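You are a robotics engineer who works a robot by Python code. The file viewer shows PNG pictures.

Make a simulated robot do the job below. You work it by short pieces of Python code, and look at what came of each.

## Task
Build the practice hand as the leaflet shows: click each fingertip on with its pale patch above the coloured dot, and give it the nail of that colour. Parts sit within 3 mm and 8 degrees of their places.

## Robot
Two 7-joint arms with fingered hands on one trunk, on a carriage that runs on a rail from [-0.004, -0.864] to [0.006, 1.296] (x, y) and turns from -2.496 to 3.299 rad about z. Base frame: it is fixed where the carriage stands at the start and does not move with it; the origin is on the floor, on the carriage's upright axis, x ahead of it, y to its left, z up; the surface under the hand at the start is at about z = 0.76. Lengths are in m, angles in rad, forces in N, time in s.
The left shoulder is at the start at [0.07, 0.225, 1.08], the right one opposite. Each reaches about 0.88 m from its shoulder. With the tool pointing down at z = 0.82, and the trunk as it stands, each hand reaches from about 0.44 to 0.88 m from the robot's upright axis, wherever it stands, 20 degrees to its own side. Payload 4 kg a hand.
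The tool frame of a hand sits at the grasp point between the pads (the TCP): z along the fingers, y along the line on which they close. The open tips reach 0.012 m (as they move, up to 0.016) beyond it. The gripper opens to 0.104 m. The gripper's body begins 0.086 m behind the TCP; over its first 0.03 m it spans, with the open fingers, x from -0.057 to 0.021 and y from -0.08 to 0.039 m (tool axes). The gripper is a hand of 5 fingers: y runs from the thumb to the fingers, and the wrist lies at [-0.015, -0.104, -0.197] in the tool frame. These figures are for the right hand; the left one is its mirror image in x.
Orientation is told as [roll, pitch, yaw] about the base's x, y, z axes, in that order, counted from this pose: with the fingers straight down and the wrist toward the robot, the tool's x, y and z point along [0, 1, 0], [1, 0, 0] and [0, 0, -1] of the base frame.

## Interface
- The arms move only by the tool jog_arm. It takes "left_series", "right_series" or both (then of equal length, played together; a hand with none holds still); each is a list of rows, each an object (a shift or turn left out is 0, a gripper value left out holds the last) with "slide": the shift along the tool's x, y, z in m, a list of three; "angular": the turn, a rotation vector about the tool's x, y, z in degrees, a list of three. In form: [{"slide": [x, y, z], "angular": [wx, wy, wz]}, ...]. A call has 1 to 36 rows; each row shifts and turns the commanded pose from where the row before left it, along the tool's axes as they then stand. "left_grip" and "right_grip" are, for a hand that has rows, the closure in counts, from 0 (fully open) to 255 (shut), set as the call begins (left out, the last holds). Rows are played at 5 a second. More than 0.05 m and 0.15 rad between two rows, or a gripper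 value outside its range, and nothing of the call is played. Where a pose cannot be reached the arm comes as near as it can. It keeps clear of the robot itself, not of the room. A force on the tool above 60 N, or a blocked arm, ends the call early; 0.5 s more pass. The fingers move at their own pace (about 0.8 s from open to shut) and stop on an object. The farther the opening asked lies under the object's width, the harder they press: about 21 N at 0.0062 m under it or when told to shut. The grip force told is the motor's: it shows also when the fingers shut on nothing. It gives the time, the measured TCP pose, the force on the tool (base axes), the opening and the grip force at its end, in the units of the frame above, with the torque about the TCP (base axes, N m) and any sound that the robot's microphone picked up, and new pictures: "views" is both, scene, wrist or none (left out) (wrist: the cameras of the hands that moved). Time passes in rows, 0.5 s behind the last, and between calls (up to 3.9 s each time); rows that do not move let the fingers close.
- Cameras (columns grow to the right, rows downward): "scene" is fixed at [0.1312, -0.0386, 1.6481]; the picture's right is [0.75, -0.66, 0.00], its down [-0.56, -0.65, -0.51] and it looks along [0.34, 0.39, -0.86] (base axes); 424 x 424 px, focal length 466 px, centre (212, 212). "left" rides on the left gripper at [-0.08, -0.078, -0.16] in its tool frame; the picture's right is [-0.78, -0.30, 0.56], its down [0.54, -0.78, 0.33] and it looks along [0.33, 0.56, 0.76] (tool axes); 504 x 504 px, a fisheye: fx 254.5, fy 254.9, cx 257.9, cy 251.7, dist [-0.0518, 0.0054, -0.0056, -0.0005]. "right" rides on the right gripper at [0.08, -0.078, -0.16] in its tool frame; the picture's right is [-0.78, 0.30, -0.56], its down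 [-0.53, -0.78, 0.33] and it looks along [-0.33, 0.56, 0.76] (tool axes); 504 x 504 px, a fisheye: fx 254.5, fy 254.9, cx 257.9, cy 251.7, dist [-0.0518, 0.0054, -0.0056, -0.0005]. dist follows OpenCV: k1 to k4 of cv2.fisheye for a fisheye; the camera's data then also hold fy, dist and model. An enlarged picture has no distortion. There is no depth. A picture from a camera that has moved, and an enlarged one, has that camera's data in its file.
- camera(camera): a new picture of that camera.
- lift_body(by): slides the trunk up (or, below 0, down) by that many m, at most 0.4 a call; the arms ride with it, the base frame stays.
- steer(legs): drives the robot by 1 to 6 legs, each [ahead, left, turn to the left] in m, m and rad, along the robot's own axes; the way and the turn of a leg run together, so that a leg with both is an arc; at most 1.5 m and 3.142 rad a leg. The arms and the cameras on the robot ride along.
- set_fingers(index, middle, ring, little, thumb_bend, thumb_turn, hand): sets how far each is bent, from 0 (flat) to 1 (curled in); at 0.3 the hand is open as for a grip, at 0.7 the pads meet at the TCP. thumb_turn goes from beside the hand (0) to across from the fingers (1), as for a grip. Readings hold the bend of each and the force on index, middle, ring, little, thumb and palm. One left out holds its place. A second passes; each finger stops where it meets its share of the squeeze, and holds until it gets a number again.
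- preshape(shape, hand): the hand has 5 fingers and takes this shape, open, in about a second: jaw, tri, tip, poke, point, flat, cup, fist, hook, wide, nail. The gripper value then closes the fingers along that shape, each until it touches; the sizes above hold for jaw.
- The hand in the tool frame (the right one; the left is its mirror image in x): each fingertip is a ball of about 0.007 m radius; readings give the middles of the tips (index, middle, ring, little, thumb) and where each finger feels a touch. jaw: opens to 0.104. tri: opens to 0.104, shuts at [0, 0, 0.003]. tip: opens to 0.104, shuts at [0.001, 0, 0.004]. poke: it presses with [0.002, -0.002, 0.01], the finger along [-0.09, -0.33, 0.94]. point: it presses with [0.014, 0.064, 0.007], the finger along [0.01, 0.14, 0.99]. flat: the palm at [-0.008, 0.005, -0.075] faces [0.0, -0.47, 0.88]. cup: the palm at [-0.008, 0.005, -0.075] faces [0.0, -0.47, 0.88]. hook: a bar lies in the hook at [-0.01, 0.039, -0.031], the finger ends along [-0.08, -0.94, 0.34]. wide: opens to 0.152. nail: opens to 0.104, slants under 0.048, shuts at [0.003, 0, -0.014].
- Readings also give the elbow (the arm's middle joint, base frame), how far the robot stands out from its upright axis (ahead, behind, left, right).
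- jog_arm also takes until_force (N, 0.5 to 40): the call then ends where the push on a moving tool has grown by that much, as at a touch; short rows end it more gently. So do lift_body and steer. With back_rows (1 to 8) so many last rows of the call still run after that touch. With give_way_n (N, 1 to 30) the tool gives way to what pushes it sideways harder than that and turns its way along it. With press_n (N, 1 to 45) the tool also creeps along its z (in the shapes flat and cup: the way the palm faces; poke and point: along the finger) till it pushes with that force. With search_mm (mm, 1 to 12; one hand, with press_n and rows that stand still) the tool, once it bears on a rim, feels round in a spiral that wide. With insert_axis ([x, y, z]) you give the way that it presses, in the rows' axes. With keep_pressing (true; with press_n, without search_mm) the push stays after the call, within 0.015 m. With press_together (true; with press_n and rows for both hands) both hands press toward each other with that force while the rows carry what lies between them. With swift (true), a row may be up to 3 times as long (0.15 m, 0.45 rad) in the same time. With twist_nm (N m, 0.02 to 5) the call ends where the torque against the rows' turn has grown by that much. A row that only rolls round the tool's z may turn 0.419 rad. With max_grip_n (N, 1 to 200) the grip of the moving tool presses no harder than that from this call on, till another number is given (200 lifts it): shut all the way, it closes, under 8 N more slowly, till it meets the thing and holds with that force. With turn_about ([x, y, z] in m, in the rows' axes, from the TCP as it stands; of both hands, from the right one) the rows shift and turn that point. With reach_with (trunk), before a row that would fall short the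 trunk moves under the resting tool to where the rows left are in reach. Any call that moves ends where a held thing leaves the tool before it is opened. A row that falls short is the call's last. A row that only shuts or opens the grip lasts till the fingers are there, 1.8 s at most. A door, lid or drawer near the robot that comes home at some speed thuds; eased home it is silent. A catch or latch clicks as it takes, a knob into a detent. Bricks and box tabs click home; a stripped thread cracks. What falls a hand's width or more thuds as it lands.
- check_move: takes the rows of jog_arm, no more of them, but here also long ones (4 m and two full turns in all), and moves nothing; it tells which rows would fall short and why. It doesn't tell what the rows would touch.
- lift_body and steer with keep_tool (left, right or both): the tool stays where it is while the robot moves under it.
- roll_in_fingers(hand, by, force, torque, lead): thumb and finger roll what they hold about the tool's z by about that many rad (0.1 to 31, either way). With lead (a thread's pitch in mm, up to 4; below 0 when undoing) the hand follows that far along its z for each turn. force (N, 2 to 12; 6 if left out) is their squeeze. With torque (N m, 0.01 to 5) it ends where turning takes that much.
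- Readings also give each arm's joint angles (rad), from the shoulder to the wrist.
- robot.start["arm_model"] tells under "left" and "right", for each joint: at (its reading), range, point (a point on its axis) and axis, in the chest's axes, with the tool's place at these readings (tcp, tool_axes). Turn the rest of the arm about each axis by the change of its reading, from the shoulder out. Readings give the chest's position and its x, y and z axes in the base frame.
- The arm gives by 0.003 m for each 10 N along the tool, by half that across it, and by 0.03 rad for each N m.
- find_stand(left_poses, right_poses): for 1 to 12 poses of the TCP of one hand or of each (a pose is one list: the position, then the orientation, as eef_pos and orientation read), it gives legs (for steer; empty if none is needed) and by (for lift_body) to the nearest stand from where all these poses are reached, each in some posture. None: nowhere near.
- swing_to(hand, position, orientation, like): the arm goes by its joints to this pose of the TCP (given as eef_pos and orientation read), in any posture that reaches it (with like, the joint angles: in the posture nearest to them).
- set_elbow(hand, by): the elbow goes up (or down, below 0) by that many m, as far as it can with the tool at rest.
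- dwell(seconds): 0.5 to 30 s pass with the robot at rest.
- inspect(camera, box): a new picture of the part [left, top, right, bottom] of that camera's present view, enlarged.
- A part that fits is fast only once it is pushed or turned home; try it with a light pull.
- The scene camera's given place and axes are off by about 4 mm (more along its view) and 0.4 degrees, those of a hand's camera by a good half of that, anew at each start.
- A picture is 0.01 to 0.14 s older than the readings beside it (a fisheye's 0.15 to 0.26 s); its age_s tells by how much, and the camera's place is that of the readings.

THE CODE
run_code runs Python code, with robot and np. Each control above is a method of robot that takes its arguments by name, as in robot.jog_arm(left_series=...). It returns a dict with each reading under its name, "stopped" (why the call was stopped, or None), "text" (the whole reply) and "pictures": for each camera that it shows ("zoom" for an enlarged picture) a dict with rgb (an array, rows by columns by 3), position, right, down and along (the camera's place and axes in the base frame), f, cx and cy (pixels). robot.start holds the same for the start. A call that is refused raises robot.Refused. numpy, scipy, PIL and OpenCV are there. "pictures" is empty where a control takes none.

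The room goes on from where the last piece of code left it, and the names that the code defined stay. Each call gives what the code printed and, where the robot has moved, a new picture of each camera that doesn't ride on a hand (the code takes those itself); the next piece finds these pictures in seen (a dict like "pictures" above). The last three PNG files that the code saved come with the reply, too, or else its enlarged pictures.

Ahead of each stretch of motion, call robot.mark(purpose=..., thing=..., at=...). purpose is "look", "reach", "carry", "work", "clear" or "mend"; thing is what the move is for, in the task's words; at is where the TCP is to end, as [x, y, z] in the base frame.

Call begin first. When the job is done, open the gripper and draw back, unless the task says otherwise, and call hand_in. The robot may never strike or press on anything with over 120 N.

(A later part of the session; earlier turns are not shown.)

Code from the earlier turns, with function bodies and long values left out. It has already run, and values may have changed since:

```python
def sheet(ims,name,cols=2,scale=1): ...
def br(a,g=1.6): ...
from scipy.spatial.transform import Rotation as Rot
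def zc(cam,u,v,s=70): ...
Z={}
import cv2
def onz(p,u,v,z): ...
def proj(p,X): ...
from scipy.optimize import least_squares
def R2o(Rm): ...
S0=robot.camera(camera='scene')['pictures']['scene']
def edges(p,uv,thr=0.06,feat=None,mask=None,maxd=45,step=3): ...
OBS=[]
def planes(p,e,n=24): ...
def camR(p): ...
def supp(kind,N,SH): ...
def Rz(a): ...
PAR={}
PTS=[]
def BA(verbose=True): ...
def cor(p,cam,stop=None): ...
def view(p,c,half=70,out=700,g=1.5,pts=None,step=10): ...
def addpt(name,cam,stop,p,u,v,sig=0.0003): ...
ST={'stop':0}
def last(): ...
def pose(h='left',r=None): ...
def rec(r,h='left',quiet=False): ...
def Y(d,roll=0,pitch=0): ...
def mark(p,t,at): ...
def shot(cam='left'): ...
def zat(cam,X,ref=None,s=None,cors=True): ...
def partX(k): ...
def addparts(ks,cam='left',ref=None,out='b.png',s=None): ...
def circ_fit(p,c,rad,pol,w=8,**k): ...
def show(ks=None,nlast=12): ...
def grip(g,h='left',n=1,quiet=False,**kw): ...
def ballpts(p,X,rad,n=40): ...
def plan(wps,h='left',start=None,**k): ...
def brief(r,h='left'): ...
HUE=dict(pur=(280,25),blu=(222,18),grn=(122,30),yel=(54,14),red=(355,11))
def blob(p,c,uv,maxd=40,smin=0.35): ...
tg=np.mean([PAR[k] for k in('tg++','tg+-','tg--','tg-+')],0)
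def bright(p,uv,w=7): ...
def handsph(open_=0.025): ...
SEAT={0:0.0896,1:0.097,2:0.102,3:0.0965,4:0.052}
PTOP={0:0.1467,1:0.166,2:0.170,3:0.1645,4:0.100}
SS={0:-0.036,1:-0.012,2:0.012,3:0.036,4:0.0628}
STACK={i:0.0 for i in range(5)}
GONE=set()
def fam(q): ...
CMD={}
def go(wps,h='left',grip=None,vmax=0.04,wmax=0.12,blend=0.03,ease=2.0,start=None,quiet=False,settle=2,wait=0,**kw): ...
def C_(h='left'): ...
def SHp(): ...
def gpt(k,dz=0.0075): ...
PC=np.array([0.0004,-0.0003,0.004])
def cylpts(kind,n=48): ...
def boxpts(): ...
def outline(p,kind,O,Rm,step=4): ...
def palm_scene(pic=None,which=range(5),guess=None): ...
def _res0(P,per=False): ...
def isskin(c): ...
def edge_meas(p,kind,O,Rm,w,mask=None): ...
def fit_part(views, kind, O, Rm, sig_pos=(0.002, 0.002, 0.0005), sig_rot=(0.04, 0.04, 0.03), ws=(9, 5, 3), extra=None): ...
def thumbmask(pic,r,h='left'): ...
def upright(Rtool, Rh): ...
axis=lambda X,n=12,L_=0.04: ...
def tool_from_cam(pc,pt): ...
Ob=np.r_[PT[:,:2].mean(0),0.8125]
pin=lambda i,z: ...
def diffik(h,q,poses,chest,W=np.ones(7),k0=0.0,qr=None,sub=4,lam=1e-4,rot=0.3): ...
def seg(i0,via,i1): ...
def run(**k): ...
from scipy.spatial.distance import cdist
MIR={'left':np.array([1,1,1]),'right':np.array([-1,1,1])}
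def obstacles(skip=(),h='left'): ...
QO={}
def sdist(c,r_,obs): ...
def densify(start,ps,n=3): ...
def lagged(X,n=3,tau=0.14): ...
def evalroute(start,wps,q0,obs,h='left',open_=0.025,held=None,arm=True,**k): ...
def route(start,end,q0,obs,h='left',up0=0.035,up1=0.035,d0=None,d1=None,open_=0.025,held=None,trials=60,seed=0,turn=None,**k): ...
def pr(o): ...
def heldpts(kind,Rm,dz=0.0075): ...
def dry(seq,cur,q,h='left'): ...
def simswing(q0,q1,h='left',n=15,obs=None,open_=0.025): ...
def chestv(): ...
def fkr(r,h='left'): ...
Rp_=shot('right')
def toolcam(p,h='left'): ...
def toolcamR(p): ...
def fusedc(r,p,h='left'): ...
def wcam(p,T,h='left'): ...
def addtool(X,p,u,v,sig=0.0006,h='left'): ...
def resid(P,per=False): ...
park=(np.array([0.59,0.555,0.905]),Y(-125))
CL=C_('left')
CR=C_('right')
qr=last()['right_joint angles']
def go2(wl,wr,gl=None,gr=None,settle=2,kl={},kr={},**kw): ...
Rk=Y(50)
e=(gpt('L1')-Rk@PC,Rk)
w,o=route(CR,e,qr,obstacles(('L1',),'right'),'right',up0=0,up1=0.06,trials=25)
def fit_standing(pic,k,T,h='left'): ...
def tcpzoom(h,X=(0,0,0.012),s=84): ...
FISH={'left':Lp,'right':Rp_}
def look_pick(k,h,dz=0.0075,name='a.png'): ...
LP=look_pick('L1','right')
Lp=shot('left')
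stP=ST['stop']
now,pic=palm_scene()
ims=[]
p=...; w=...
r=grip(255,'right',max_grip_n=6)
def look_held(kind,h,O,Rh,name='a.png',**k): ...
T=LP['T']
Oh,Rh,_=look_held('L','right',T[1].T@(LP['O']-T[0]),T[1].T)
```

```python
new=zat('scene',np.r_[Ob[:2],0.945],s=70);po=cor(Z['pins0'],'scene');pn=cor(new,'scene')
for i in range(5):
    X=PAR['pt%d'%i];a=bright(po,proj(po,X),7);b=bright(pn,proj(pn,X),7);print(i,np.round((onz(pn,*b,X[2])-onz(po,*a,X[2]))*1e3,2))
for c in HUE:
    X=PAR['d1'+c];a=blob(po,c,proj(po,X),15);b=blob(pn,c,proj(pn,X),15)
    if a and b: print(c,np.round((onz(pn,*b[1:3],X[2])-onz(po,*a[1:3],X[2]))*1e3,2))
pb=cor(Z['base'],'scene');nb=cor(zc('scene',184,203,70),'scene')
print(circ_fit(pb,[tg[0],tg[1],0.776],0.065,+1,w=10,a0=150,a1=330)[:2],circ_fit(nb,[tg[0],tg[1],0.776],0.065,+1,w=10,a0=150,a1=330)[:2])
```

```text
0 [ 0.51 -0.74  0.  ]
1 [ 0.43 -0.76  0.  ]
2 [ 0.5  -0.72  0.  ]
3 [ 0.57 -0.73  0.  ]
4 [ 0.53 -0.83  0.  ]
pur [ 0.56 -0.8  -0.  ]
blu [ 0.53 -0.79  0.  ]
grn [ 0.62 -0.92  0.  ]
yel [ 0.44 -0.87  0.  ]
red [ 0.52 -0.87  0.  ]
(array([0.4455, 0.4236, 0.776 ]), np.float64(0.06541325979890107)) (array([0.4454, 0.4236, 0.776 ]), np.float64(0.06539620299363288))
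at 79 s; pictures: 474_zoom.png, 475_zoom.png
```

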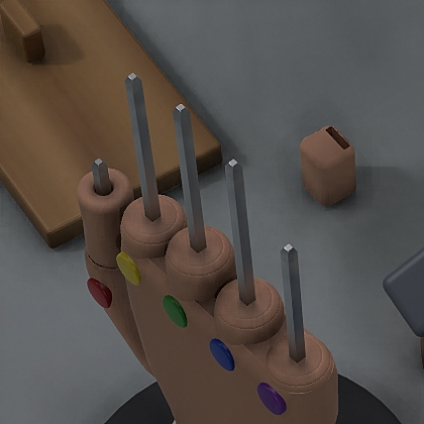

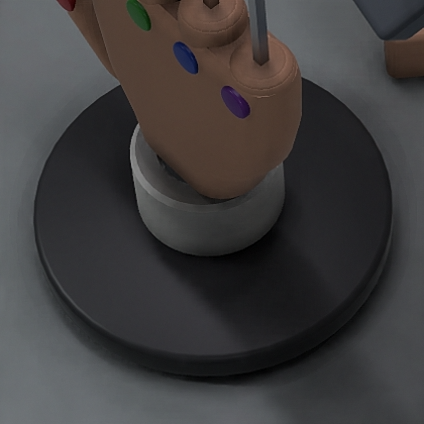

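```python
for o in PTS:
    if o['name'].startswith('pt') and o['stop']==stP: o['name']='pu'+o['name'][2]
for i in range(5): addpt('pu%d'%i,'scene',0,new,*bright(pn,proj(pn,PAR['pt%d'%i]),7),0.00015)
del PAR['pt4']
sd=BA(False);show(['left',('st','left',stP)]+['pt%d'%i for i in range(4)]+['pu%d'%i for i in range(5)])
def frame(PT):
    b_=np.polyfit(PT[:,1],PT[:,0],1);return np.r_[PT[:4,:2].mean(0),0.8125],Rz(-np.arctan(b_[0]))
O1,R1=frame(np.array([PAR['pt%d'%i] for i in range(4)]));PU=np.array([PAR['pu%d'%i] for i in range(5)]);Ob,Rb=frame(PU)
LM={c:R1.T@(PAR['d1'+c]-O1) for c in HUE}
for i in range(5):
    x=Rb.T@(PU[i]-Ob);SS[i]=x[1];PTOP[i]=x[2] if i==4 else (x[2]+PAR['pt%d'%i][2]-0.8125)/2;LM[i]=np.array([0,SS[i],PTOP[i]])
print(Ob,np.degrees(np.arctan2(Rb[1,0],Rb[0,0])),LM)
SIDE=dict(cam='left',stop=stP,fish=Lp)
def side(X,s=70):
    pic=zc(SIDE['cam'],*proj(cor(SIDE['fish'],SIDE['cam'],SIDE['stop']),X),s);return cor(pic,SIDE['cam'],SIDE['stop'])
def pinpt(p,X,w=8):
    uv0=proj(p,X)
    if uv0.min()<w+4 or uv0.max()>p['rgb'].shape[0]-w-4: return None
    uv=bright(p,uv0,w);uv=bright(p,uv,w-2);g=p['rgb'].astype(float).mean(2);x,y=int(uv[0]),int(uv[1])
    return uv if g[y-1:y+2,x-1:x+2].mean()>1.2*np.median(g[max(y-w,0):y+w,max(x-w,0):x+w]) else None
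def track_palm(pinset=range(5),use_scene=True,out=None):
    global Ob,Rb
    V=[];ims=[]
    if use_scene:
        p=cor(zat('scene',np.r_[Ob[:2],0.945],ref=S0,s=70),'scene');o={i:pinpt(p,Ob+Rb@LM[i],7) for i in pinset}
        for c in HUE:
            b=blob(p,c,proj(p,Ob+Rb@LM[c]),8);o[c]=np.array(b[1:3]) if b else None
        V.append((p,o,0.4))
    for grp in([0,1,2,3],[4]):
        grp=[i for i in grp if i in pinset]
        if grp: p=side(Ob+Rb@np.mean([LM[i] for i in grp],0));V.append((p,{i:pinpt(p,Ob+Rb@LM[i],11) for i in grp},0.9))
    def f(x): return np.concatenate([(proj(p,Ob+np.r_[x[:2],0]+Rz(x[2])@Rb@LM[k])-uv)/sg for p,o,sg in V for k,uv in o.items() if uv is not None]+[x/[.002,.002,.02]])
    s=least_squares(f,np.zeros(3),loss='cauchy',x_scale=[1e-3,1e-3,.01]);Ob=Ob+np.r_[s.x[:2],0];Rb=Rz(s.x[2])@Rb
    print('palm moved',np.round(s.x[:2]*1e3,2),round(np.degrees(s.x[2]),2),'n',[sum(uv is not None for uv in o.values()) for p,o,sg in V],'res',np.round(np.median(abs(s.fun)),2),np.round(abs(s.fun).max(),1))
track_palm()
def yawB_(): return np.degrees(np.arctan2(Rb[1,0],Rb[0,0]))
def carry(k,i,h,Oh,Rh,Rp,gap=0.008,run=True,turn=None,thing='long finger segment',trials=50,up0=0.035,**kw):
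    GONE.add(k);hh=SHp()['h'+k[0]];Ph=Ob+Rb@LM[i]+[0,0,gap]-Rp@Oh;Cc=C_(h);held=np.array([Oh+Rh[:,2]*z for z in np.linspace(0.009,hh-0.009,3)])
    w,o=route(Cc,(Ph,Rp),last()[h+'_joint angles'],obstacles((),h),h,up0=up0,up1=0.018,open_=0.015,held=held,trials=trials,turn=turn,vmax=0.035,ease=3);print(pr(o),np.round([x[0] for x in w],3).tolist())
    if run:
        assert o['slack']>-0.004 and o['arm'][0]>25 and o['err']<0.002
        mark('carry',thing,Ph-[0,0,gap+PTOP[i]-SEAT[i]-STACK[i]]);return go(w,h,vmax=0.035,ease=3,**kw)
    return w
r=carry('L1',3,'right',Oh,Rh,upright(Y(yawB_()),Rh))
```

```text
left [-0.0007  0.0002 -0.0032  0.0004  0.0037 -0.001 ] [0.0003 0.0003 0.0005 0.001  0.0009 0.0009]
('st', 'left', 33) [ 0.      0.0001 -0.0001  0.0002 -0.0007  0.0004] [0.0005 0.0005 0.0005 0.001  0.0011 0.001 ]
pt0 [0.4468 0.3902 0.9601] [0.0004 0.0003 0.0005]
pt1 [0.4464 0.4141 0.9791] [0.0004 0.0004 0.0006]
pt2 [0.4458 0.4381 0.9842] [0.0004 0.0004 0.0006]
pt3 [0.4452 0.4619 0.9783] [0.0005 0.0004 0.0007]
pu0 [0.4473 0.3895 0.9601] [0.0004 0.0004 0.0005]
pu1 [0.4468 0.4134 0.9792] [0.0004 0.0005 0.0005]
pu2 [0.4463 0.4372 0.9843] [0.0004 0.0005 0.0005]
pu3 [0.4457 0.4611 0.9783] [0.0004 0.0004 0.0005]
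pu4 [0.4454 0.4891 0.9122] [0.0004 0.0004 0.0005]
[('left', 5, 'S1', 0.78)]
[0.4465 0.4253 0.8125] 1.1191607980106868 {'pur': array([-0.0119, -0.0363,  0.0788]), 'blu': array([-0.0123, -0.0119,  0.0791]), 'grn': array([-0.0122,  0.012 ,  0.0791]), 'yel': array([-0.0121,  0.0362,  0.0791]), 'red': array([-0.0106,  0.0595,  0.0417]), 0: array([ 0.    , -0.0358,  0.1476]), 1: array([ 0.    , -0.0119,  0.1667]), 2: array([0.    , 0.0119, 0.1717]), 3: array([0.    , 0.0358, 0.1658]), 4: array([0.    , 0.0638, 0.0997])}
palm moved [0.07 0.02] 0.04 n [10, 4, 1] res 0.38 1.9
n 13 len 0.33 slack 0.5 hand (np.float64(21.5), 'pin0', 24, 1.5) arm (np.float64(101.2), 'otherarm') qm 0.14 err 0.000 elbow [0.39 0.14 1.16] q [ 1.61 -0.26 -1.37  1.53 -2.2   1.86 -1.53] [[0.59, 0.356, 0.849], [0.551, 0.378, 0.93], [0.446, 0.462, 1.041], [0.446, 0.462, 1.02]]
t 82.5 stop None pos [0.448, 0.463, 1.0189] ori [-0.014, 0.001, 0.02] F [0.2, 0.2, -1.1] T [0.0, -0.01, 0.02] w 0.0155 5.5
  ff [5.0, 0.0, 0.1, 0.1, 5.0, 0.0] bend [0.64, 1.0, 1.0, 1.0, 0.65, 1.0] q [1.799, -0.243, -1.538, 1.527, -1.983, 1.679, -1.428] elbow [0.3871, 0.131, 1.2168] chest 1.1442
  tips [[0.0001, 0.0148, 0.004], [-0.0083, -0.0023, -0.0594], [-0.0249, -0.0057, -0.0646], [-0.037, -0.0062, -0.0694], [-0.0004, -0.0145, 0.0033]]
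   right_mean force [0.49, -0.25, -0.03]
   right_touch [[0.0013, 0.0105, 0.004], None, None, None, [-0.0009, -0.0073, 0.0032]]
  err mm [ 1.65  1.34 -0.87] deg [-0.12 -0.05 -0.02]
at 83 s; pictures: scene, 476_zoom.png, 477_zoom.png, 478_zoom.png
```

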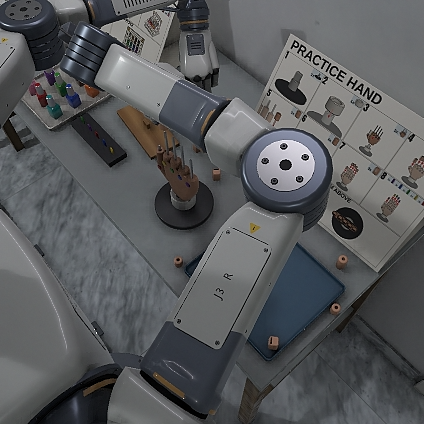

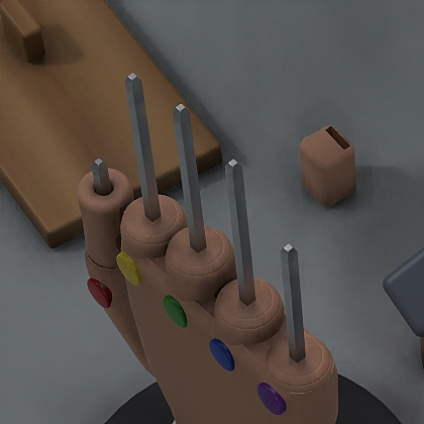

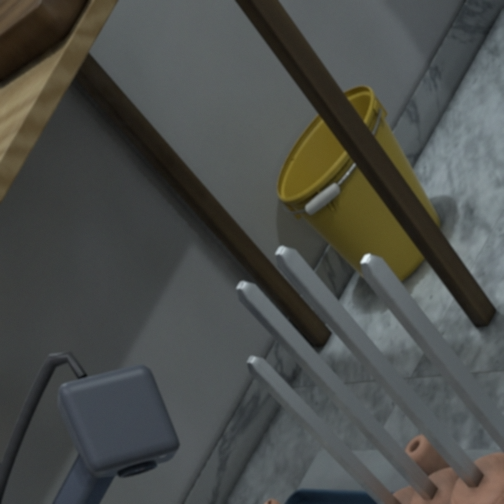

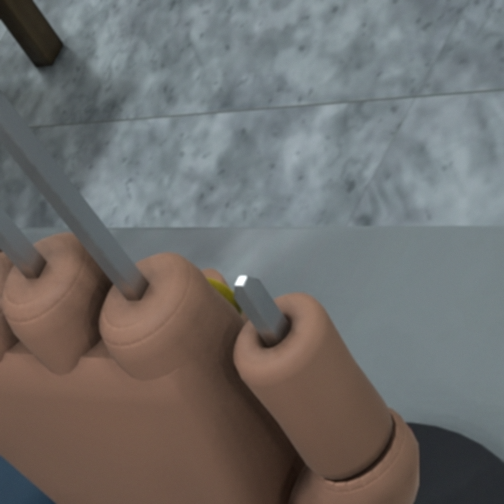

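```python
def shifted(p,x):
    q=dict(p);Rm=Rot.from_rotvec(x[3:]).as_matrix()@camR(p);q.update(position=p['position']+x[:3],right=Rm[:,0],down=Rm[:,1],along=Rm[:,2]);return q
def landmarks(p,pinset,dots=True,w=11):
    o={i:pinpt(p,Ob+Rb@LM[i],w) for i in pinset}
    if dots:
        for c in HUE:
            uv=proj(p,Ob+Rb@LM[c])
            if uv.min()<30 or uv.max()>p['rgb'].shape[0]-30: continue
            b=blob(p,c,uv,12);o[c]=np.array(b[1:3]) if b else None
    return {k:v for k,v in o.items() if v is not None}
def register(V,sp=0.0006,sr=0.0012,extra=None):
    # V: list of (camera, {name:uv}); one common pose correction
    if not any(o for p,o in V): return np.zeros(6),[]
    def rr(x): return np.concatenate([(proj(shifted(p,x),Ob+Rb@LM[k])-uv)*np.linalg.norm(Ob+Rb@LM[k]-p['position'])/p['f']/(0.00015 if not isinstance(k,str) else 0.0003) for p,o in V for k,uv in o.items()])
    def f(x): a=rr(x);return np.r_[np.sign(a)*np.sqrt(np.log1p(a*a/2.25))*1.5,x[:3]/sp,x[3:]/sr]
    s=least_squares(f,np.zeros(6),x_scale=1e-3);return s.x,np.round(rr(s.x),1)
def hover(kind,i,h,Oh,Rh,pins_own=(),pins_side=(),name='a.png',sig_rot=(0.04,0.04,0.05)):
    pic=tcpzoom(h,Oh*0.75);T=fusedc(last(),pic,h);po=wcam(pic,T,h)
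    wide=zc(h,*proj(wcam(FISH[h],T,h),Ob+Rb@(LM[i]*[1,0.6,0]+[0,0,0.125 if i<4 else 0.085])),130);pw=wcam(wide,T,h)
    V=[(pw,landmarks(pw,pins_own,True,8))];x,res=register(V);po=shifted(po,x);pw=shifted(pw,x);T2=tool_from_cam(po,toolcam(pic,h))
    ps=side(Ob+Rb@LM[i]+[0,0,0.008]);Vs=[(ps,landmarks(ps,pins_side,False))];xs,ress=register(Vs);ps=shifted(ps,xs)
    print('own reg',list(V[0][1]),res,np.round((T2[0]-T[0])*1e3,1),'side reg',list(Vs[0][1]),ress,np.round(xs[:3]*1e3,1))
    O0_,R0_=T2[0]+T2[1]@Oh,T2[1]@Rh;ft=np.array(last()[h+'_fingertips']);FM=[]
    for j in(0,4):
        t=ft[j];sg=1 if j==0 else -1;FM.append(cv2.convexHull(np.concatenate([ballpts(ps,T2[0]+T2[1]@c,rr) for c,rr in((t,0.0085),(t+[0,sg*0.008,-0.015],0.01))]).astype(np.float32)))
    ms=lambda q:any(cv2.pointPolygonTest(m,(float(q[0]),float(q[1])),False)>=0 for m in FM)
    Ow,Rw,Es,sdv=fit_part([(po,thumbmask(pic,last(),h),0.00015),(ps,ms,0.00015)],kind,O0_,R0_,sig_pos=(.002,.002,.0015),sig_rot=sig_rot,ws=(12,6,3))
    X=Ob+Rb@LM[i];d=Ow-X;tilt=np.degrees(Rw[:2,2]);print('bottom - pin top mm',np.round(d*1e3,2),'tilt deg (top toward x,y)',np.round(tilt,1),'yaw',np.round(np.degrees(np.arctan2(Rw[1,0],Rw[0,0])),1),'n',[len(E) for E in Es],'sd',np.round(sdv*1e3,1),'vs prior',np.round((Ow-O0_)*1e3,1))
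    LMw=np.array([Ob+Rb@LM[k] for k in LM]);ax=X+np.outer(np.linspace(0,d[2],6),[0,0,1.])
    ims=[view(po,(252,252),230,760,step=20,pts=[(outline(po,kind,Ow,Rw),'lime'),(Es[0][:,:2],'red'),(proj(po,LMw),'cyan')]),view(ps,proj(ps,X+[0,0,0.012]),170,760,step=20,pts=[(outline(ps,kind,Ow,Rw),'lime'),(Es[1][:,:2],'red'),(proj(ps,LMw[5:]),'blue'),(proj(ps,Ow),'yellow')]),view(pw,(252,252),252,760,step=20,pts=[(proj(pw,LMw),'cyan')]+[(uv,'red') for uv in V[0][1].values()])]
    sheet(ims,name,3,0.87)
    return dict(d=d,Ow=Ow,Rw=Rw,T=T2,Oh=T2[1].T@(Ow-T2[0]),Rh=T2[1].T@Rw)
HV=hover('L',3,'right',Oh,Rh,pins_own=(0,1,2,4),pins_side=(0,1,2,3))
```

```text
own reg [4, 'pur', 'blu', 'grn', 'yel', 'red'] [ 0.4 -0.2 -1.7 -0.1 -0.6  0.3 -0.7  0.1  0.7  0.4  3.4 -0.3] [ 0.5 -0.1 -0.2] side reg [0, 1, 2, 3] [-1.   0.2 -2.4  0.3  0.8  0.1  1.  -0.5] [0.1 0.2 0.2]
bottom - pin top mm [1.39 1.95 8.05] tilt deg (top toward x,y) [0.2 0.4] yaw -49.1 n [88, 45] sd [ 0.1  0.1  0.1  4.7  4.6 50. ] vs prior [-0.3  0.6  0.8]
at 83 s; pictures: a.png
```

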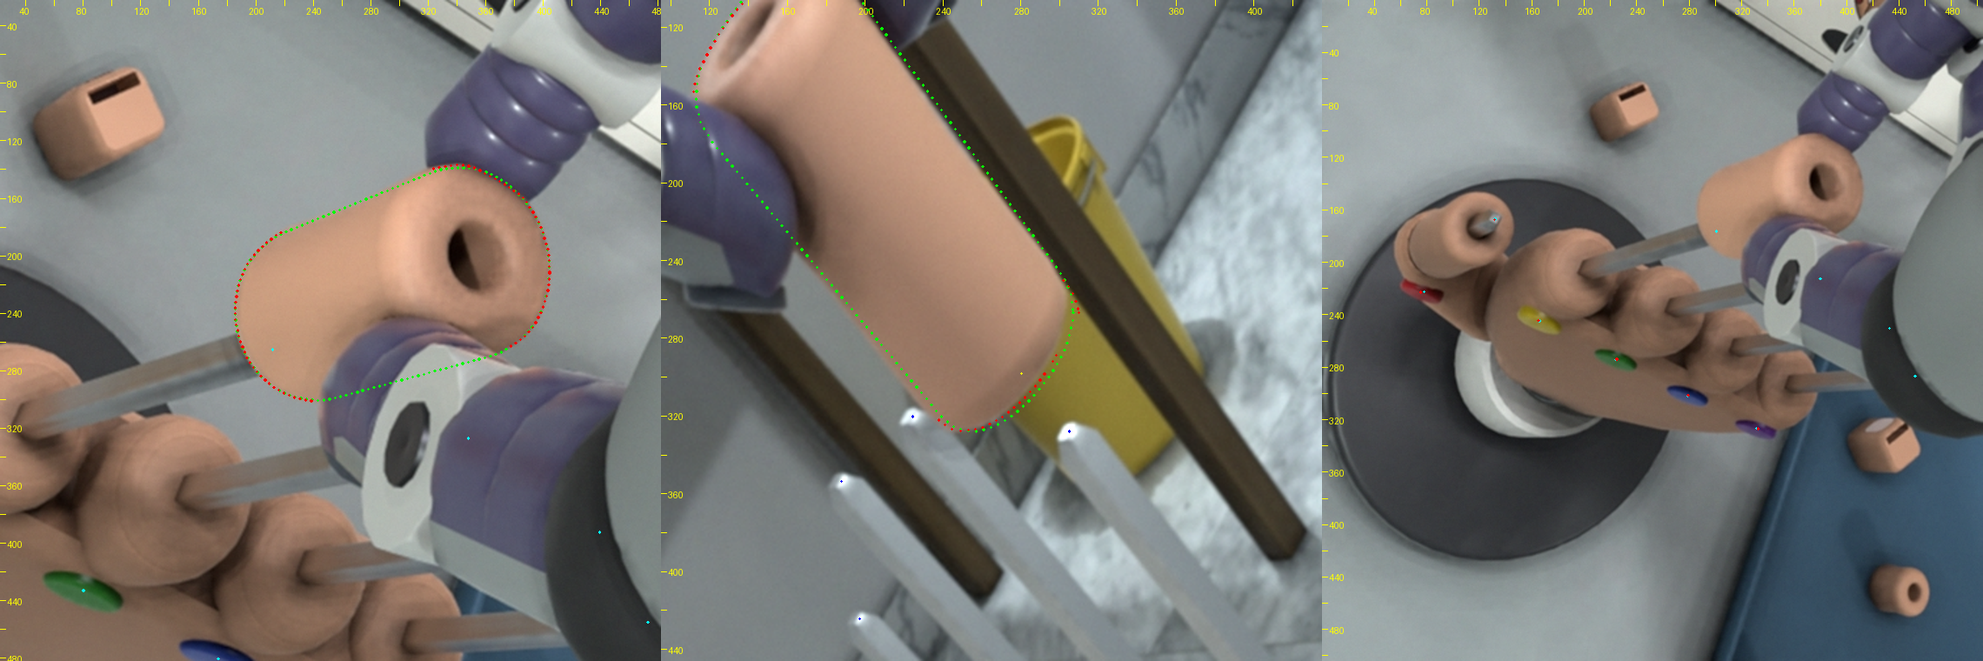

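```python
print(HV['d'], C_('right'), pose('right'))
```

```text
[0.0014 0.002  0.008 ] (array([0.4464, 0.4617, 1.0198]), array([[-0.0203,  0.9998, -0.0015],
       [ 0.9997,  0.0203, -0.012 ],
       [-0.012 , -0.0018, -0.9999]])) (array([0.448 , 0.463 , 1.0189]), array([[-0.02  ,  0.9998, -0.0007],
       [ 0.9997,  0.02  , -0.014 ],
       [-0.014 , -0.001 , -0.9999]]))
at 83 s; pictures: none, as the robot has not moved
```

```python
Cc=C_('right');d=HV['d'];P1=Cc[0]+[-0.75*d[0],-0.75*d[1],-0.003]
depth=d[2]+PTOP[3]-SEAT[3]-0.003+0.003
mark('carry','long finger segment',P1-[0,0,depth-0.002])
r=go([(P1,Cc[1]),(P1-[0,0,depth],Cc[1])],'right',vmax=0.004,blend=0,ease=0.01,settle=0,until_force=3)
print(r['text'][:900])
print('expected seat tcp z',1.0189-(d[2]+PTOP[3]-SEAT[3]))
ps=side(Ob+Rb@np.array([0,SS[3],SEAT[3]+0.02]),90);pic=tcpzoom('right',HV['Oh']*0.75)
sheet([view(ps,(252,252),252,760),view(pic,(252,252),252,760)],'a.png',2,1)
```

```text
t 87.1 stop stopped in row 20 (right hand): the force on the tool changed by as much as was asked; the commanded pose now lies on the row's line, as far along as the tool got pos [0.4449, 0.46, 0.9481] ori [-0.014, 0.001, 0.02] F [0.3, 0.9, -0.3] T [-0.01, -0.02, -0.01] w 0.0146 6.1
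  ff [5.3, 0.0, 0.0, 0.0, 5.1, 0.0] bend [0.64, 1.0, 1.0, 1.0, 0.66, 1.0] q [1.669, -0.241, -1.628, 1.569, -2.101, 1.642, -1.363] elbow [0.3958, 0.1294, 1.172] chest 1.1391
  tips [[0.0003, 0.0141, 0.0028], [-0.0083, -0.0023, -0.0594], [-0.0252, -0.0041, -0.0655], [-0.0368, -0.0061, -0.0716], [-0.0008, -0.0143, 0.0027]]
   right_touch [[0.0001, 0.0088, 0.0042], None, None, None, [-0.001, -0.0084, 0.0031]]
  err mm [-0.41 -0.2   7.15] deg [-0.12 -0.05 -0.02]
time: 87.1
left_eef_pos: [0.59, 0.5561, 0.906]
left_orientation: [0.002, -0.004, -2.18]
left_contact_force: [0.3, 0.0, 0.3]
left_wrist_torque: [0.0, -0.01, -0.03]
left_gripper_width: 0.0367
left_gripper_force: 0.0
left_shape: tip
left_bend: [0.55, 0.93, 0.95, 0.96, 0.56, 1.0]
left_finger forces: [0.1, 0.0, 0.0, 0.1, 0.0, 0.1]
left_fingertips: [[0.0004, 0.0262, 0.0043], [0.0092, -0.0039, -0.047], [0.0247, -0.0069, -0.0562], [0.0358, -0.009, -0.0625], [0.0005, -0.026, 0.0028]]
left_joint angles: [1.508, 0.693, -1.569, 0.906, 2.161, -1.756, -1.929]
left_elbow: [0.3462, 0.6834, 1.1217]
right_eef_pos: [0.4449, 0.46, 0.9481]
right_orientation: [-0.014, 0.001, 0.02]
right_contact_force: [0.3, 0.9, -0.3]
right_wrist_torque: [-0.01, -0.02, -0.01]
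right_gripper_width: 0.0146
right_gripper_force: 6.1
right_shape: tip
right_bend: [0.64, 1.0, 1.0, 1.0, 0.66, 1.0]
right_finger forces: [5.3, 0.0, 0.0, 
expected seat tcp z 0.943083200587044
at 87 s; pictures: scene, a.png
```

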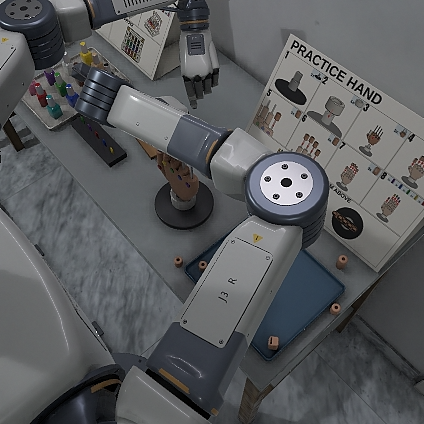

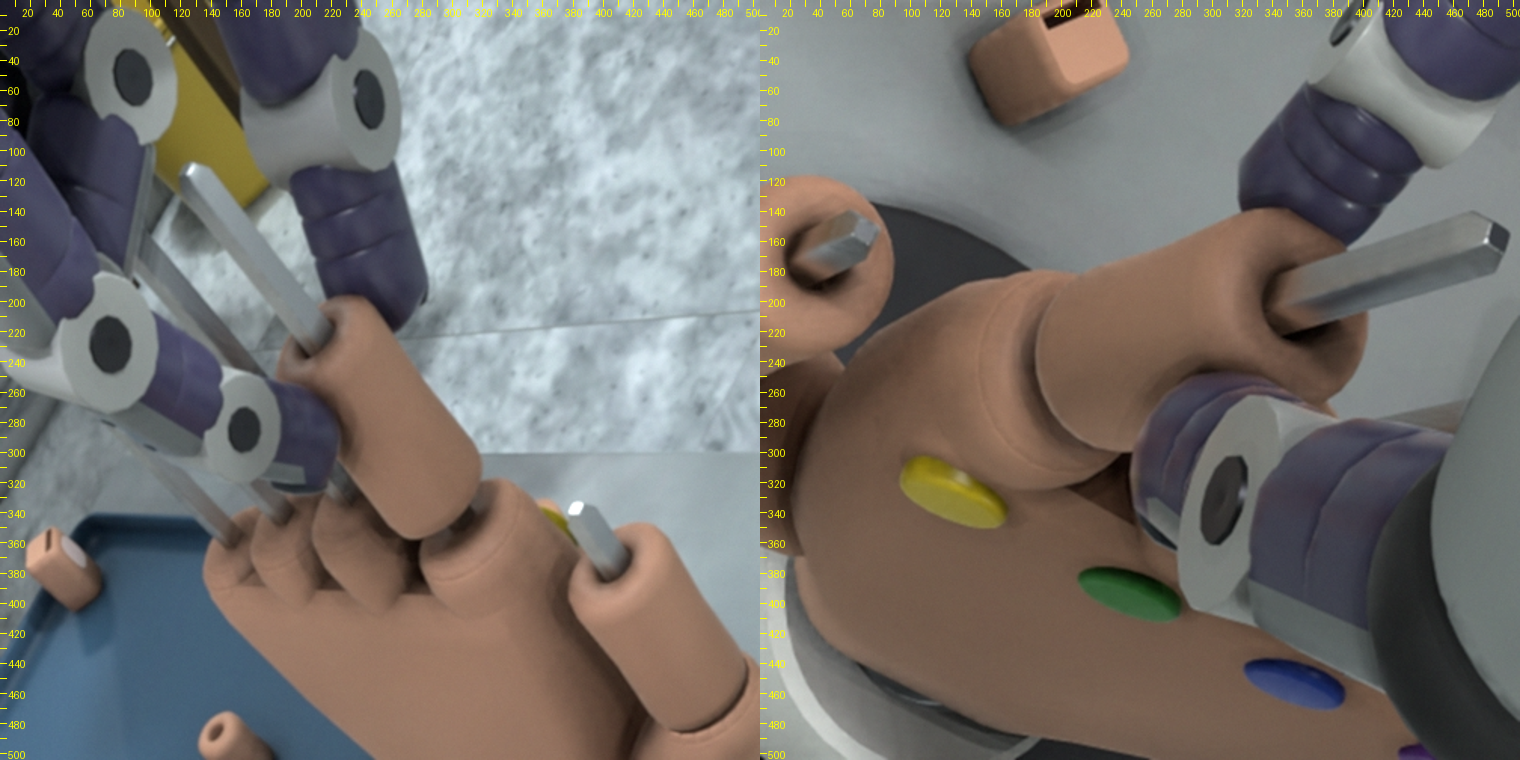

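```python
print(r['text'][900:])
ps=side(Ob+Rb@np.array([0,SS[2],PTOP[2]]),120);pw=shot('right')
LMw=np.array([Ob+Rb@LM[k] for k in range(5)])
T=pose('right');ft=np.array(last()['right_fingertips'])
pq=wcam(pw,T,'right')
z2=zc('right',*proj(pq,LMw[2]),140);z2w=wcam(z2,T,'right')
sheet([view(ps,(252,252),252,760,pts=[(proj(ps,LMw),'cyan'),(proj(ps,T[0]+ft@T[1].T),'red')]),view(z2,(252,252),252,760,pts=[(proj(z2w,LMw),'cyan')])],'a.png',2,1)
```

```text
0.0, 5.1, 0.0]
right_fingertips: [[0.0003, 0.0141, 0.0028], [-0.0083, -0.0023, -0.0594], [-0.0252, -0.0041, -0.0655], [-0.0368, -0.0061, -0.0716], [-0.0008, -0.0143, 0.0027]]
right_touch: [[0.0001, 0.0088, 0.0042], -, -, -, [-0.001, -0.0084, 0.0031]]
right_joint angles: [1.669, -0.241, -1.628, 1.569, -2.101, 1.642, -1.363]
right_elbow: [0.3958, 0.1294, 1.172]
right joints allow a turn about the tool's z of: [0.349, -1.396]
trunk travel left (down, up): [-0.634, 0.306]
robot x, y, heading: [0.0025, 0.2572, -0.001]
stands out: [0.713, 0.228, 1.261, 1.34]
chest position: [-0.0001, 0.2559, 1.1391]
chest axes: [[1.0, -0.0016, 0.0], [0.0016, 1.0, -0.0001], [0.0, 0.0001, 1.0]]
stopped in row 20 (right hand): the force on the tool changed by as much as was asked; the commanded pose now lies on the row's line, as far along as the tool got
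at 87 s; pictures: a.png
```

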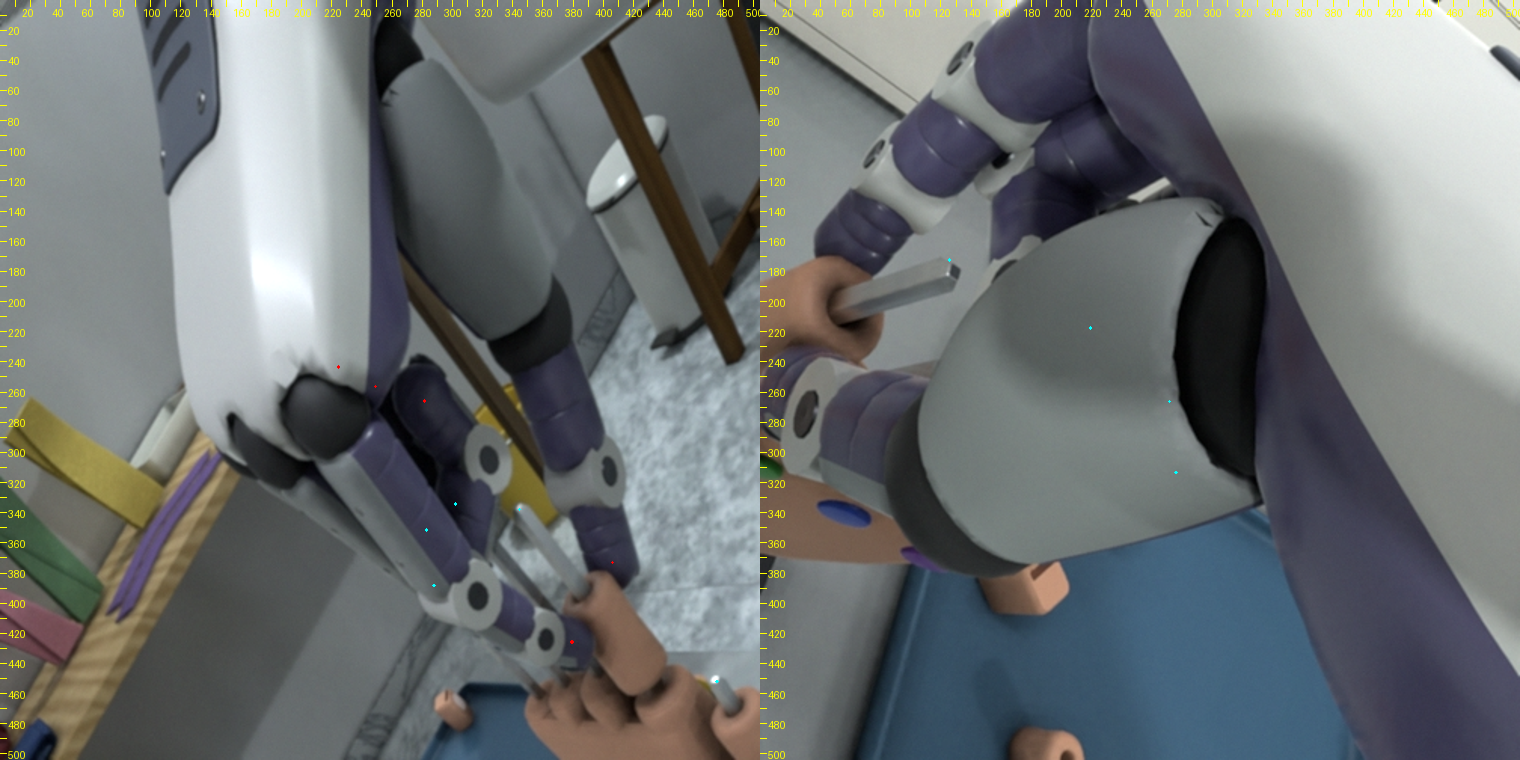

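```python
mark('clear','long finger segment',pose('right')[0]+[0,0,0.06])
cR=C_('right');print(cR[0])
r=rec(robot.set_fingers(index=0.55,thumb_bend=0.56,hand='right'),'right',False)
ps=side(Ob+Rb@np.array([0,SS[3],SEAT[3]+0.02]),90);pic=tcpzoom('right',HV['Oh']*0.75)
sheet([view(ps,(252,252),252,760),view(pic,(252,252),252,760)],'a.png',2,1)
```

```text
[0.4454 0.4592 0.9473]
t 88.5 stop None pos [0.4458, 0.459, 0.9471] ori [-0.014, 0.001, 0.02] F [-0.3, -0.1, -1.1] T [-0.01, 0.03, 0.02] w 0.0334 0.1
  ff [0.0, 0.1, 0.1, 0.0, 0.1, 0.1] bend [0.59, 1.0, 1.0, 1.0, 0.57, 1.0] q [1.669, -0.237, -1.628, 1.571, -2.101, 1.641, -1.363] elbow [0.3958, 0.1294, 1.172] chest 1.1392
  tips [[0.0032, 0.0226, 0.0038], [-0.0083, -0.0023, -0.0594], [-0.0252, -0.0041, -0.0655], [-0.0368, -0.0061, -0.0716], [-0.0019, -0.0254, 0.0033]]
   right_mean force [0.0, 0.09, -0.15]
at 88 s; pictures: scene, a.png
```

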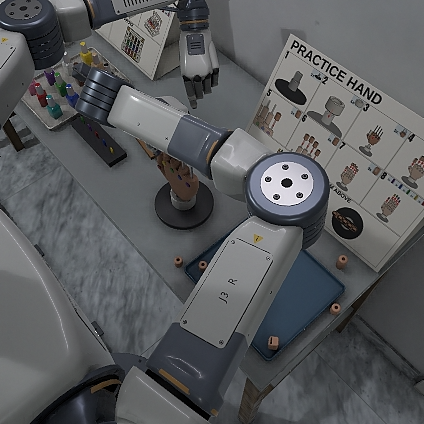

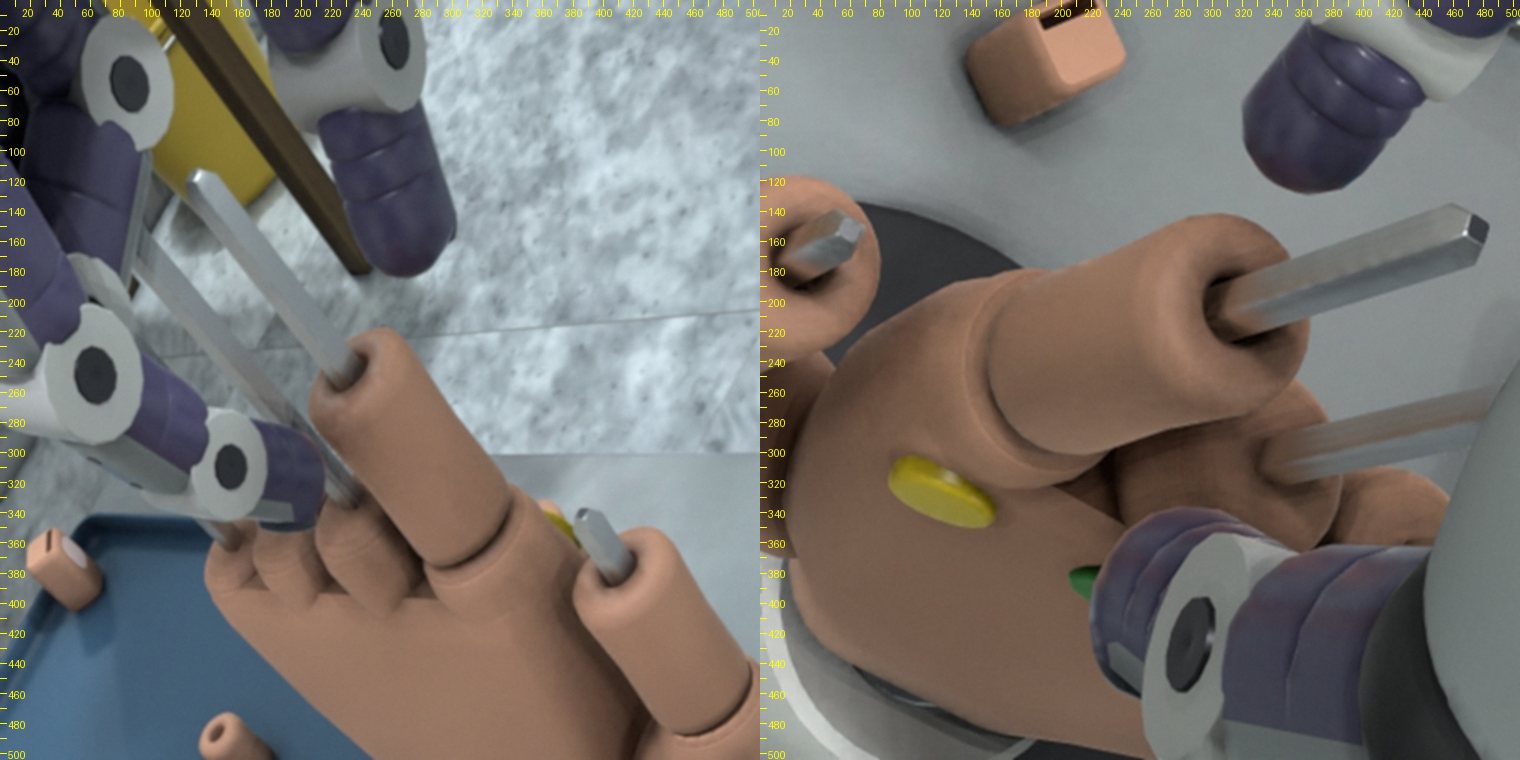

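```python
STACK[3]=0.0358
def fetch(k,h,yaw,up0=0.06,run=True,g=None,turn=None,thing='long finger segment',dz=0.0075,roll=0,pitch=0,trials=60,force=False,up1=0.035,**kw):
    Rg=Y(yaw,roll,pitch);Pg=gpt(k,dz)-Rg@PC
    w,o=route(C_(h),(Pg,Rg),last()[h+'_joint angles'],obstacles((k,),h),h,up0=up0,up1=up1,turn=turn,trials=trials,vmax=0.04,ease=3);print(pr(o),np.round([x[0] for x in w],3).tolist())
    if run:
        assert force or (o['slack']>-0.004 and o['arm'][0]>25 and o['err']<0.002)
        mark('reach',thing,Pg);return go(w,h,grip=g,vmax=0.04,ease=3,**kw)
    return w
w=fetch('L2','right',0,up0=0.075,run=False)
```

```text
n 18 len 0.56 slack -0.1 hand (np.float64(21.9), 'pin1', 45, 5.5) arm (np.float64(83.9), 'otherarm') qm 0.16 err 0.000 elbow [ 0.34 -0.18  1.09] q [ 1.42  0.72 -1.83  1.78 -2.44  1.04 -1.74] [[0.445, 0.459, 1.023], [0.462, 0.231, 0.938], [0.592, 0.097, 0.838], [0.592, 0.097, 0.792]]
at 88 s; pictures: none, as the robot has not moved
```

```python
r=fetch('L2','right',0,up0=0.075)
LP=look_pick('L2','right')
```

```text
n 18 len 0.56 slack -0.1 hand (np.float64(21.9), 'pin1', 45, 5.5) arm (np.float64(83.9), 'otherarm') qm 0.16 err 0.000 elbow [ 0.34 -0.18  1.09] q [ 1.42  0.72 -1.83  1.78 -2.44  1.04 -1.74] [[0.445, 0.459, 1.023], [0.462, 0.231, 0.938], [0.592, 0.097, 0.838], [0.592, 0.097, 0.792]]
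t 92.6 stop None pos [0.593, 0.0983, 0.7914] ori [0.002, -0.001, -0.002] F [-0.3, -0.4, 0.9] T [-0.02, -0.01, -0.01] w 0.0378 0.1
  ff [0.0, 0.0, 0.1, 0.0, 0.0, 0.0] bend [0.56, 1.0, 1.0, 1.0, 0.55, 1.0] q [1.468, 0.703, -1.899, 1.777, -2.433, 1.007, -1.698] elbow [0.3387, -0.1728, 1.108] chest 1.1421
  tips [[0.0041, 0.026, 0.0046], [-0.0083, -0.0023, -0.0594], [-0.0252, -0.0041, -0.0655], [-0.0368, -0.0061, -0.0716], [-0.0023, -0.0258, 0.0019]]
   right_mean force [-0.14, 0.07, 0.02]
  err mm [ 1.12  1.33 -1.04] deg [ 0.11 -0.06 -0.11]
L2 world [0.5914 0.0981 0.7602] vs map [-0.2  0.7] (coarse [ 0.1 -0.  -0.1] ) grasp pt in tool [-0.0008 -0.002   0.0031] tips mid [0.0009 0.0001 0.0032] yaw -4.836701278068842e-06
at 93 s; pictures: scene, a.png
```

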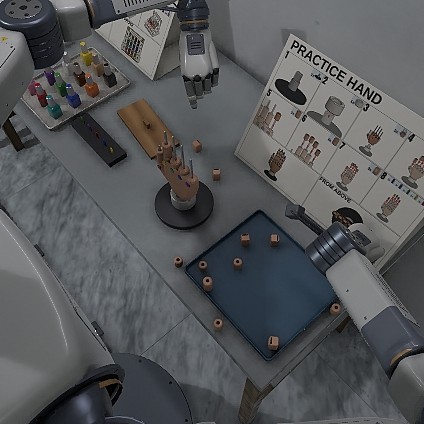

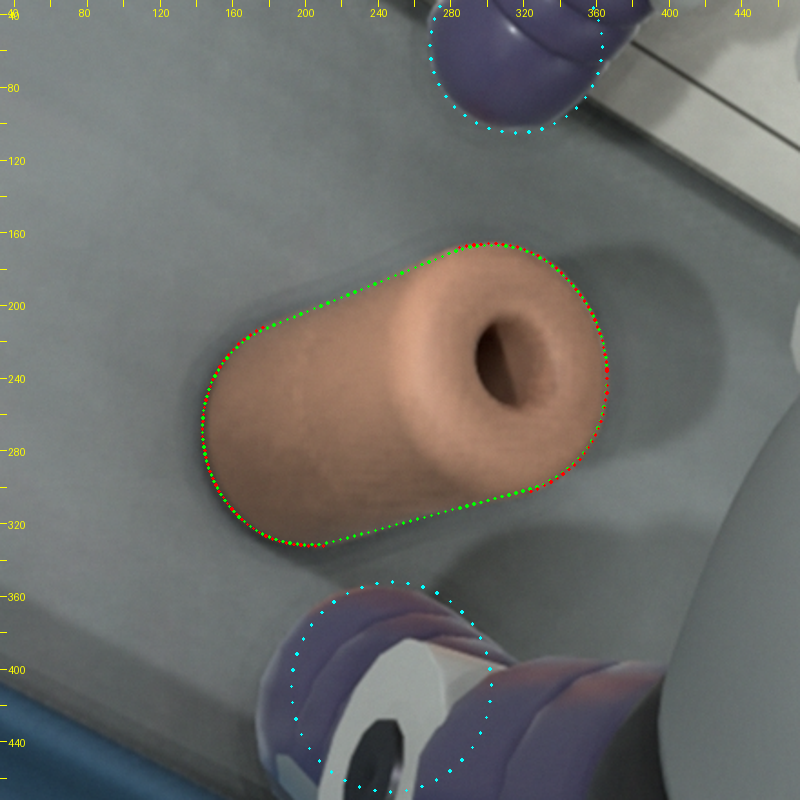

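```python
def centre_close(k,h,LP,pre=185,tol=0.0009,n=6,mid=np.array([-0.0002,-0.0001,0.003]),zfix=False):
    m=mid*MIR[h];e=LP['gt']-m
    if not zfix: e[2]=0
    Cc=C_(h);T=LP['T']
    if np.linalg.norm(e)>tol:
        go([(Cc[0]+T[1]@e,Cc[1])],h,grip=pre,vmax=0.01,ease=0.01,blend=0,settle=1,quiet=True)
        LP=look_pick(k,h,name=None)
    r=grip(255,h,max_grip_n=n);T=LP['T']
    Oh,Rh,im=look_held(k[0],h,T[1].T@(LP['O']-T[0]),T[1].T@LP['Ro'],name=None);sheet([LP['im'],im],'a.png',2,0.9)
    return Oh,Rh
Oh,Rh=centre_close('L2','right',LP)
track_palm()
```

```text
L2 world [0.5908 0.0975 0.7601] vs map [-0.8  0.1] (coarse [ 0. -0. -0.] ) grasp pt in tool [ 0.0007 -0.0009  0.0029] tips mid [0.0006 0.0002 0.003 ] yaw -6.25705809669806e-06
t 95.1 stop None pos [0.5917, 0.0967, 0.7916] ori [0.002, -0.001, -0.002] F [-0.7, -0.2, 0.3] T [0.03, -0.01, 0.03] w 0.0161 5.9
  ff [5.1, 0.0, 0.1, 0.0, 5.2, 0.0] bend [0.65, 0.97, 0.99, 0.99, 0.63, 1.0] q [1.468, 0.709, -1.901, 1.784, -2.436, 1.007, -1.698] elbow [0.3368, -0.1768, 1.1074] chest 1.1421
  tips [[0.001, 0.0124, 0.0045], [-0.0087, -0.0038, -0.0539], [-0.0248, -0.0074, -0.061], [-0.036, -0.0069, -0.0667], [-0.0003, -0.0145, 0.0016]]
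   right_mean force [0.14, -0.08, 0.1]
   right_touch [[0.0003, 0.0083, 0.0039], None, None, None, [-0.0008, -0.0098, 0.0023]]
held [ 0.0006 -0.0025  0.0311] moved [-0.  -1.6 -0.1] turn [0.1 0.1 0. ] sd [0.0003 0.0003 0.0005 0.0054 0.0053 0.03  ]
palm moved [-0.15  0.11] -0.02 n [10, 4, 1] res 0.33 2.6
at 95 s; pictures: scene, a.png
```

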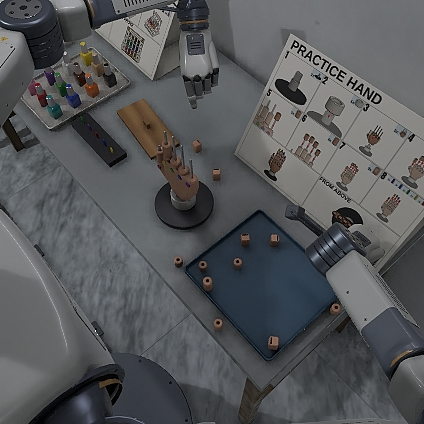

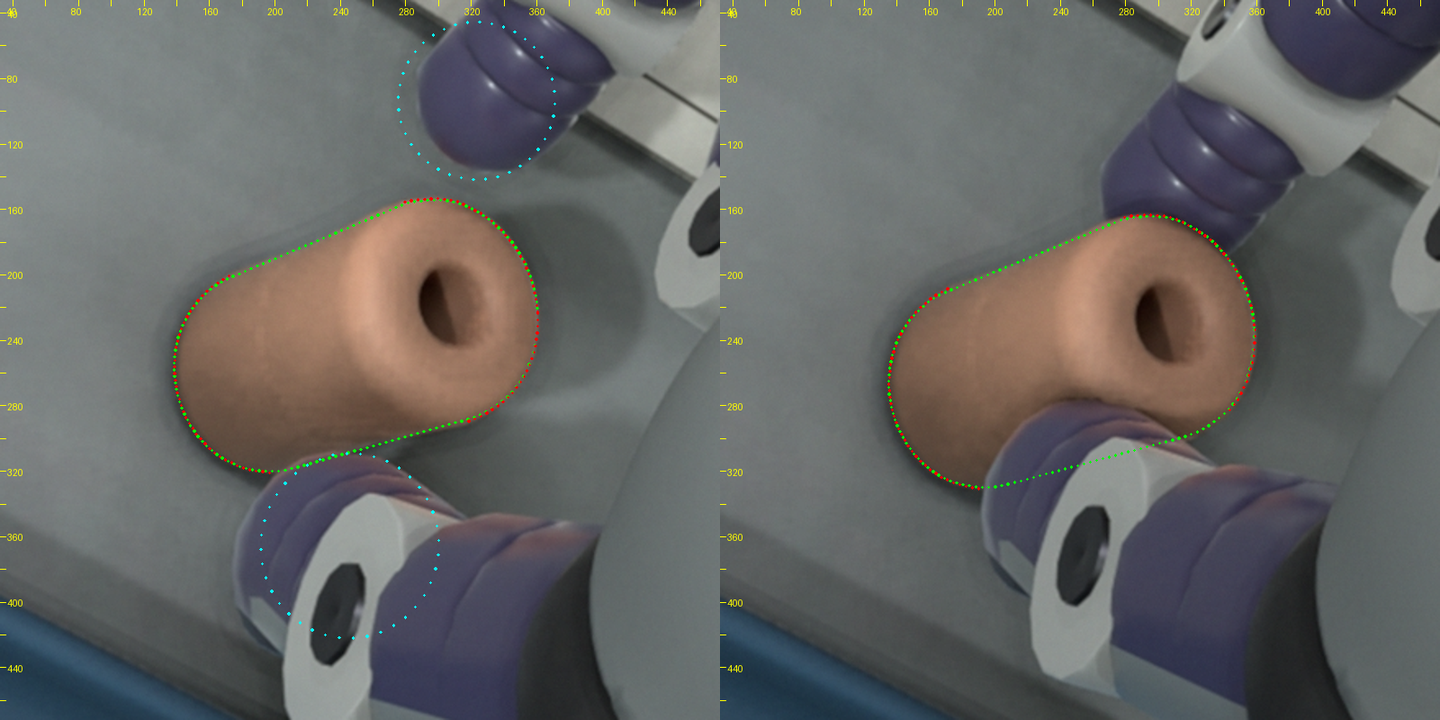

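```python
Rp=upright(Y(yawB_()),Rh)
r=carry('L2',2,'right',Oh,Rh,Rp)
HV=hover('L',2,'right',Oh,Rh,pins_own=(4,),pins_side=(0,1,3,4))
```

```text
n 17 len 0.47 slack 1.1 hand (np.float64(16.7), 'pin1', 98, 13.5) arm (np.float64(122.0), 'otherarm') qm 0.24 err 0.000 elbow [0.39 0.1  1.23] q [ 1.82 -0.16 -1.55  1.63 -1.96  1.66 -1.4 ] [[0.59, 0.096, 0.827], [0.519, 0.266, 0.934], [0.449, 0.437, 1.041], [0.449, 0.437, 1.023]]
t 99.0 stop None pos [0.4489, 0.4381, 1.0229] ori [0.0, -0.005, 0.023] F [-0.7, 0.0, -0.1] T [0.01, 0.0, -0.02] w 0.0167 6.1
  ff [4.8, 0.0, 0.0, 0.1, 4.7, 0.1] bend [0.65, 1.0, 1.0, 1.0, 0.63, 1.0] q [1.847, -0.155, -1.555, 1.628, -1.941, 1.648, -1.396] elbow [0.3905, 0.1015, 1.2303] chest 1.1379
  tips [[0.001, 0.0124, 0.0045], [-0.0088, -0.0028, -0.0581], [-0.0254, -0.003, -0.0658], [-0.0376, -0.0064, -0.07], [0.0007, -0.0153, 0.0016]]
   right_mean force [-0.28, 0.06, -0.19]
   right_touch [[0.0009, 0.0081, 0.0042], None, None, None, [-0.0001, -0.0107, 0.0017]]
  err mm [ 0.29  1.26 -0.45] deg [ 0.06 -0.16  0.18]
own reg [4, 'pur', 'blu', 'grn', 'yel', 'red'] [ 0.6  2.8 -2.6 -0.6 -0.6 -0.1 -0.3 -0.2  0.6 -0.   3.5 -0.2] [ 0.7 -1.3 -0.2] side reg [0, 1, 3] [-0.3 -0.2 -0.7  0.8  1.3 -0.3] [ 0.5 -0.1  0.2]
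bottom - pin top mm [1.42 0.48 7.33] tilt deg (top toward x,y) [ 0.4 -0.6] yaw 1.4 n [86, 42] sd [ 0.1  0.1  0.1  4.5  5.  50. ] vs prior [ 0.1  0.5 -0.5]
at 99 s; pictures: scene, a.png
```

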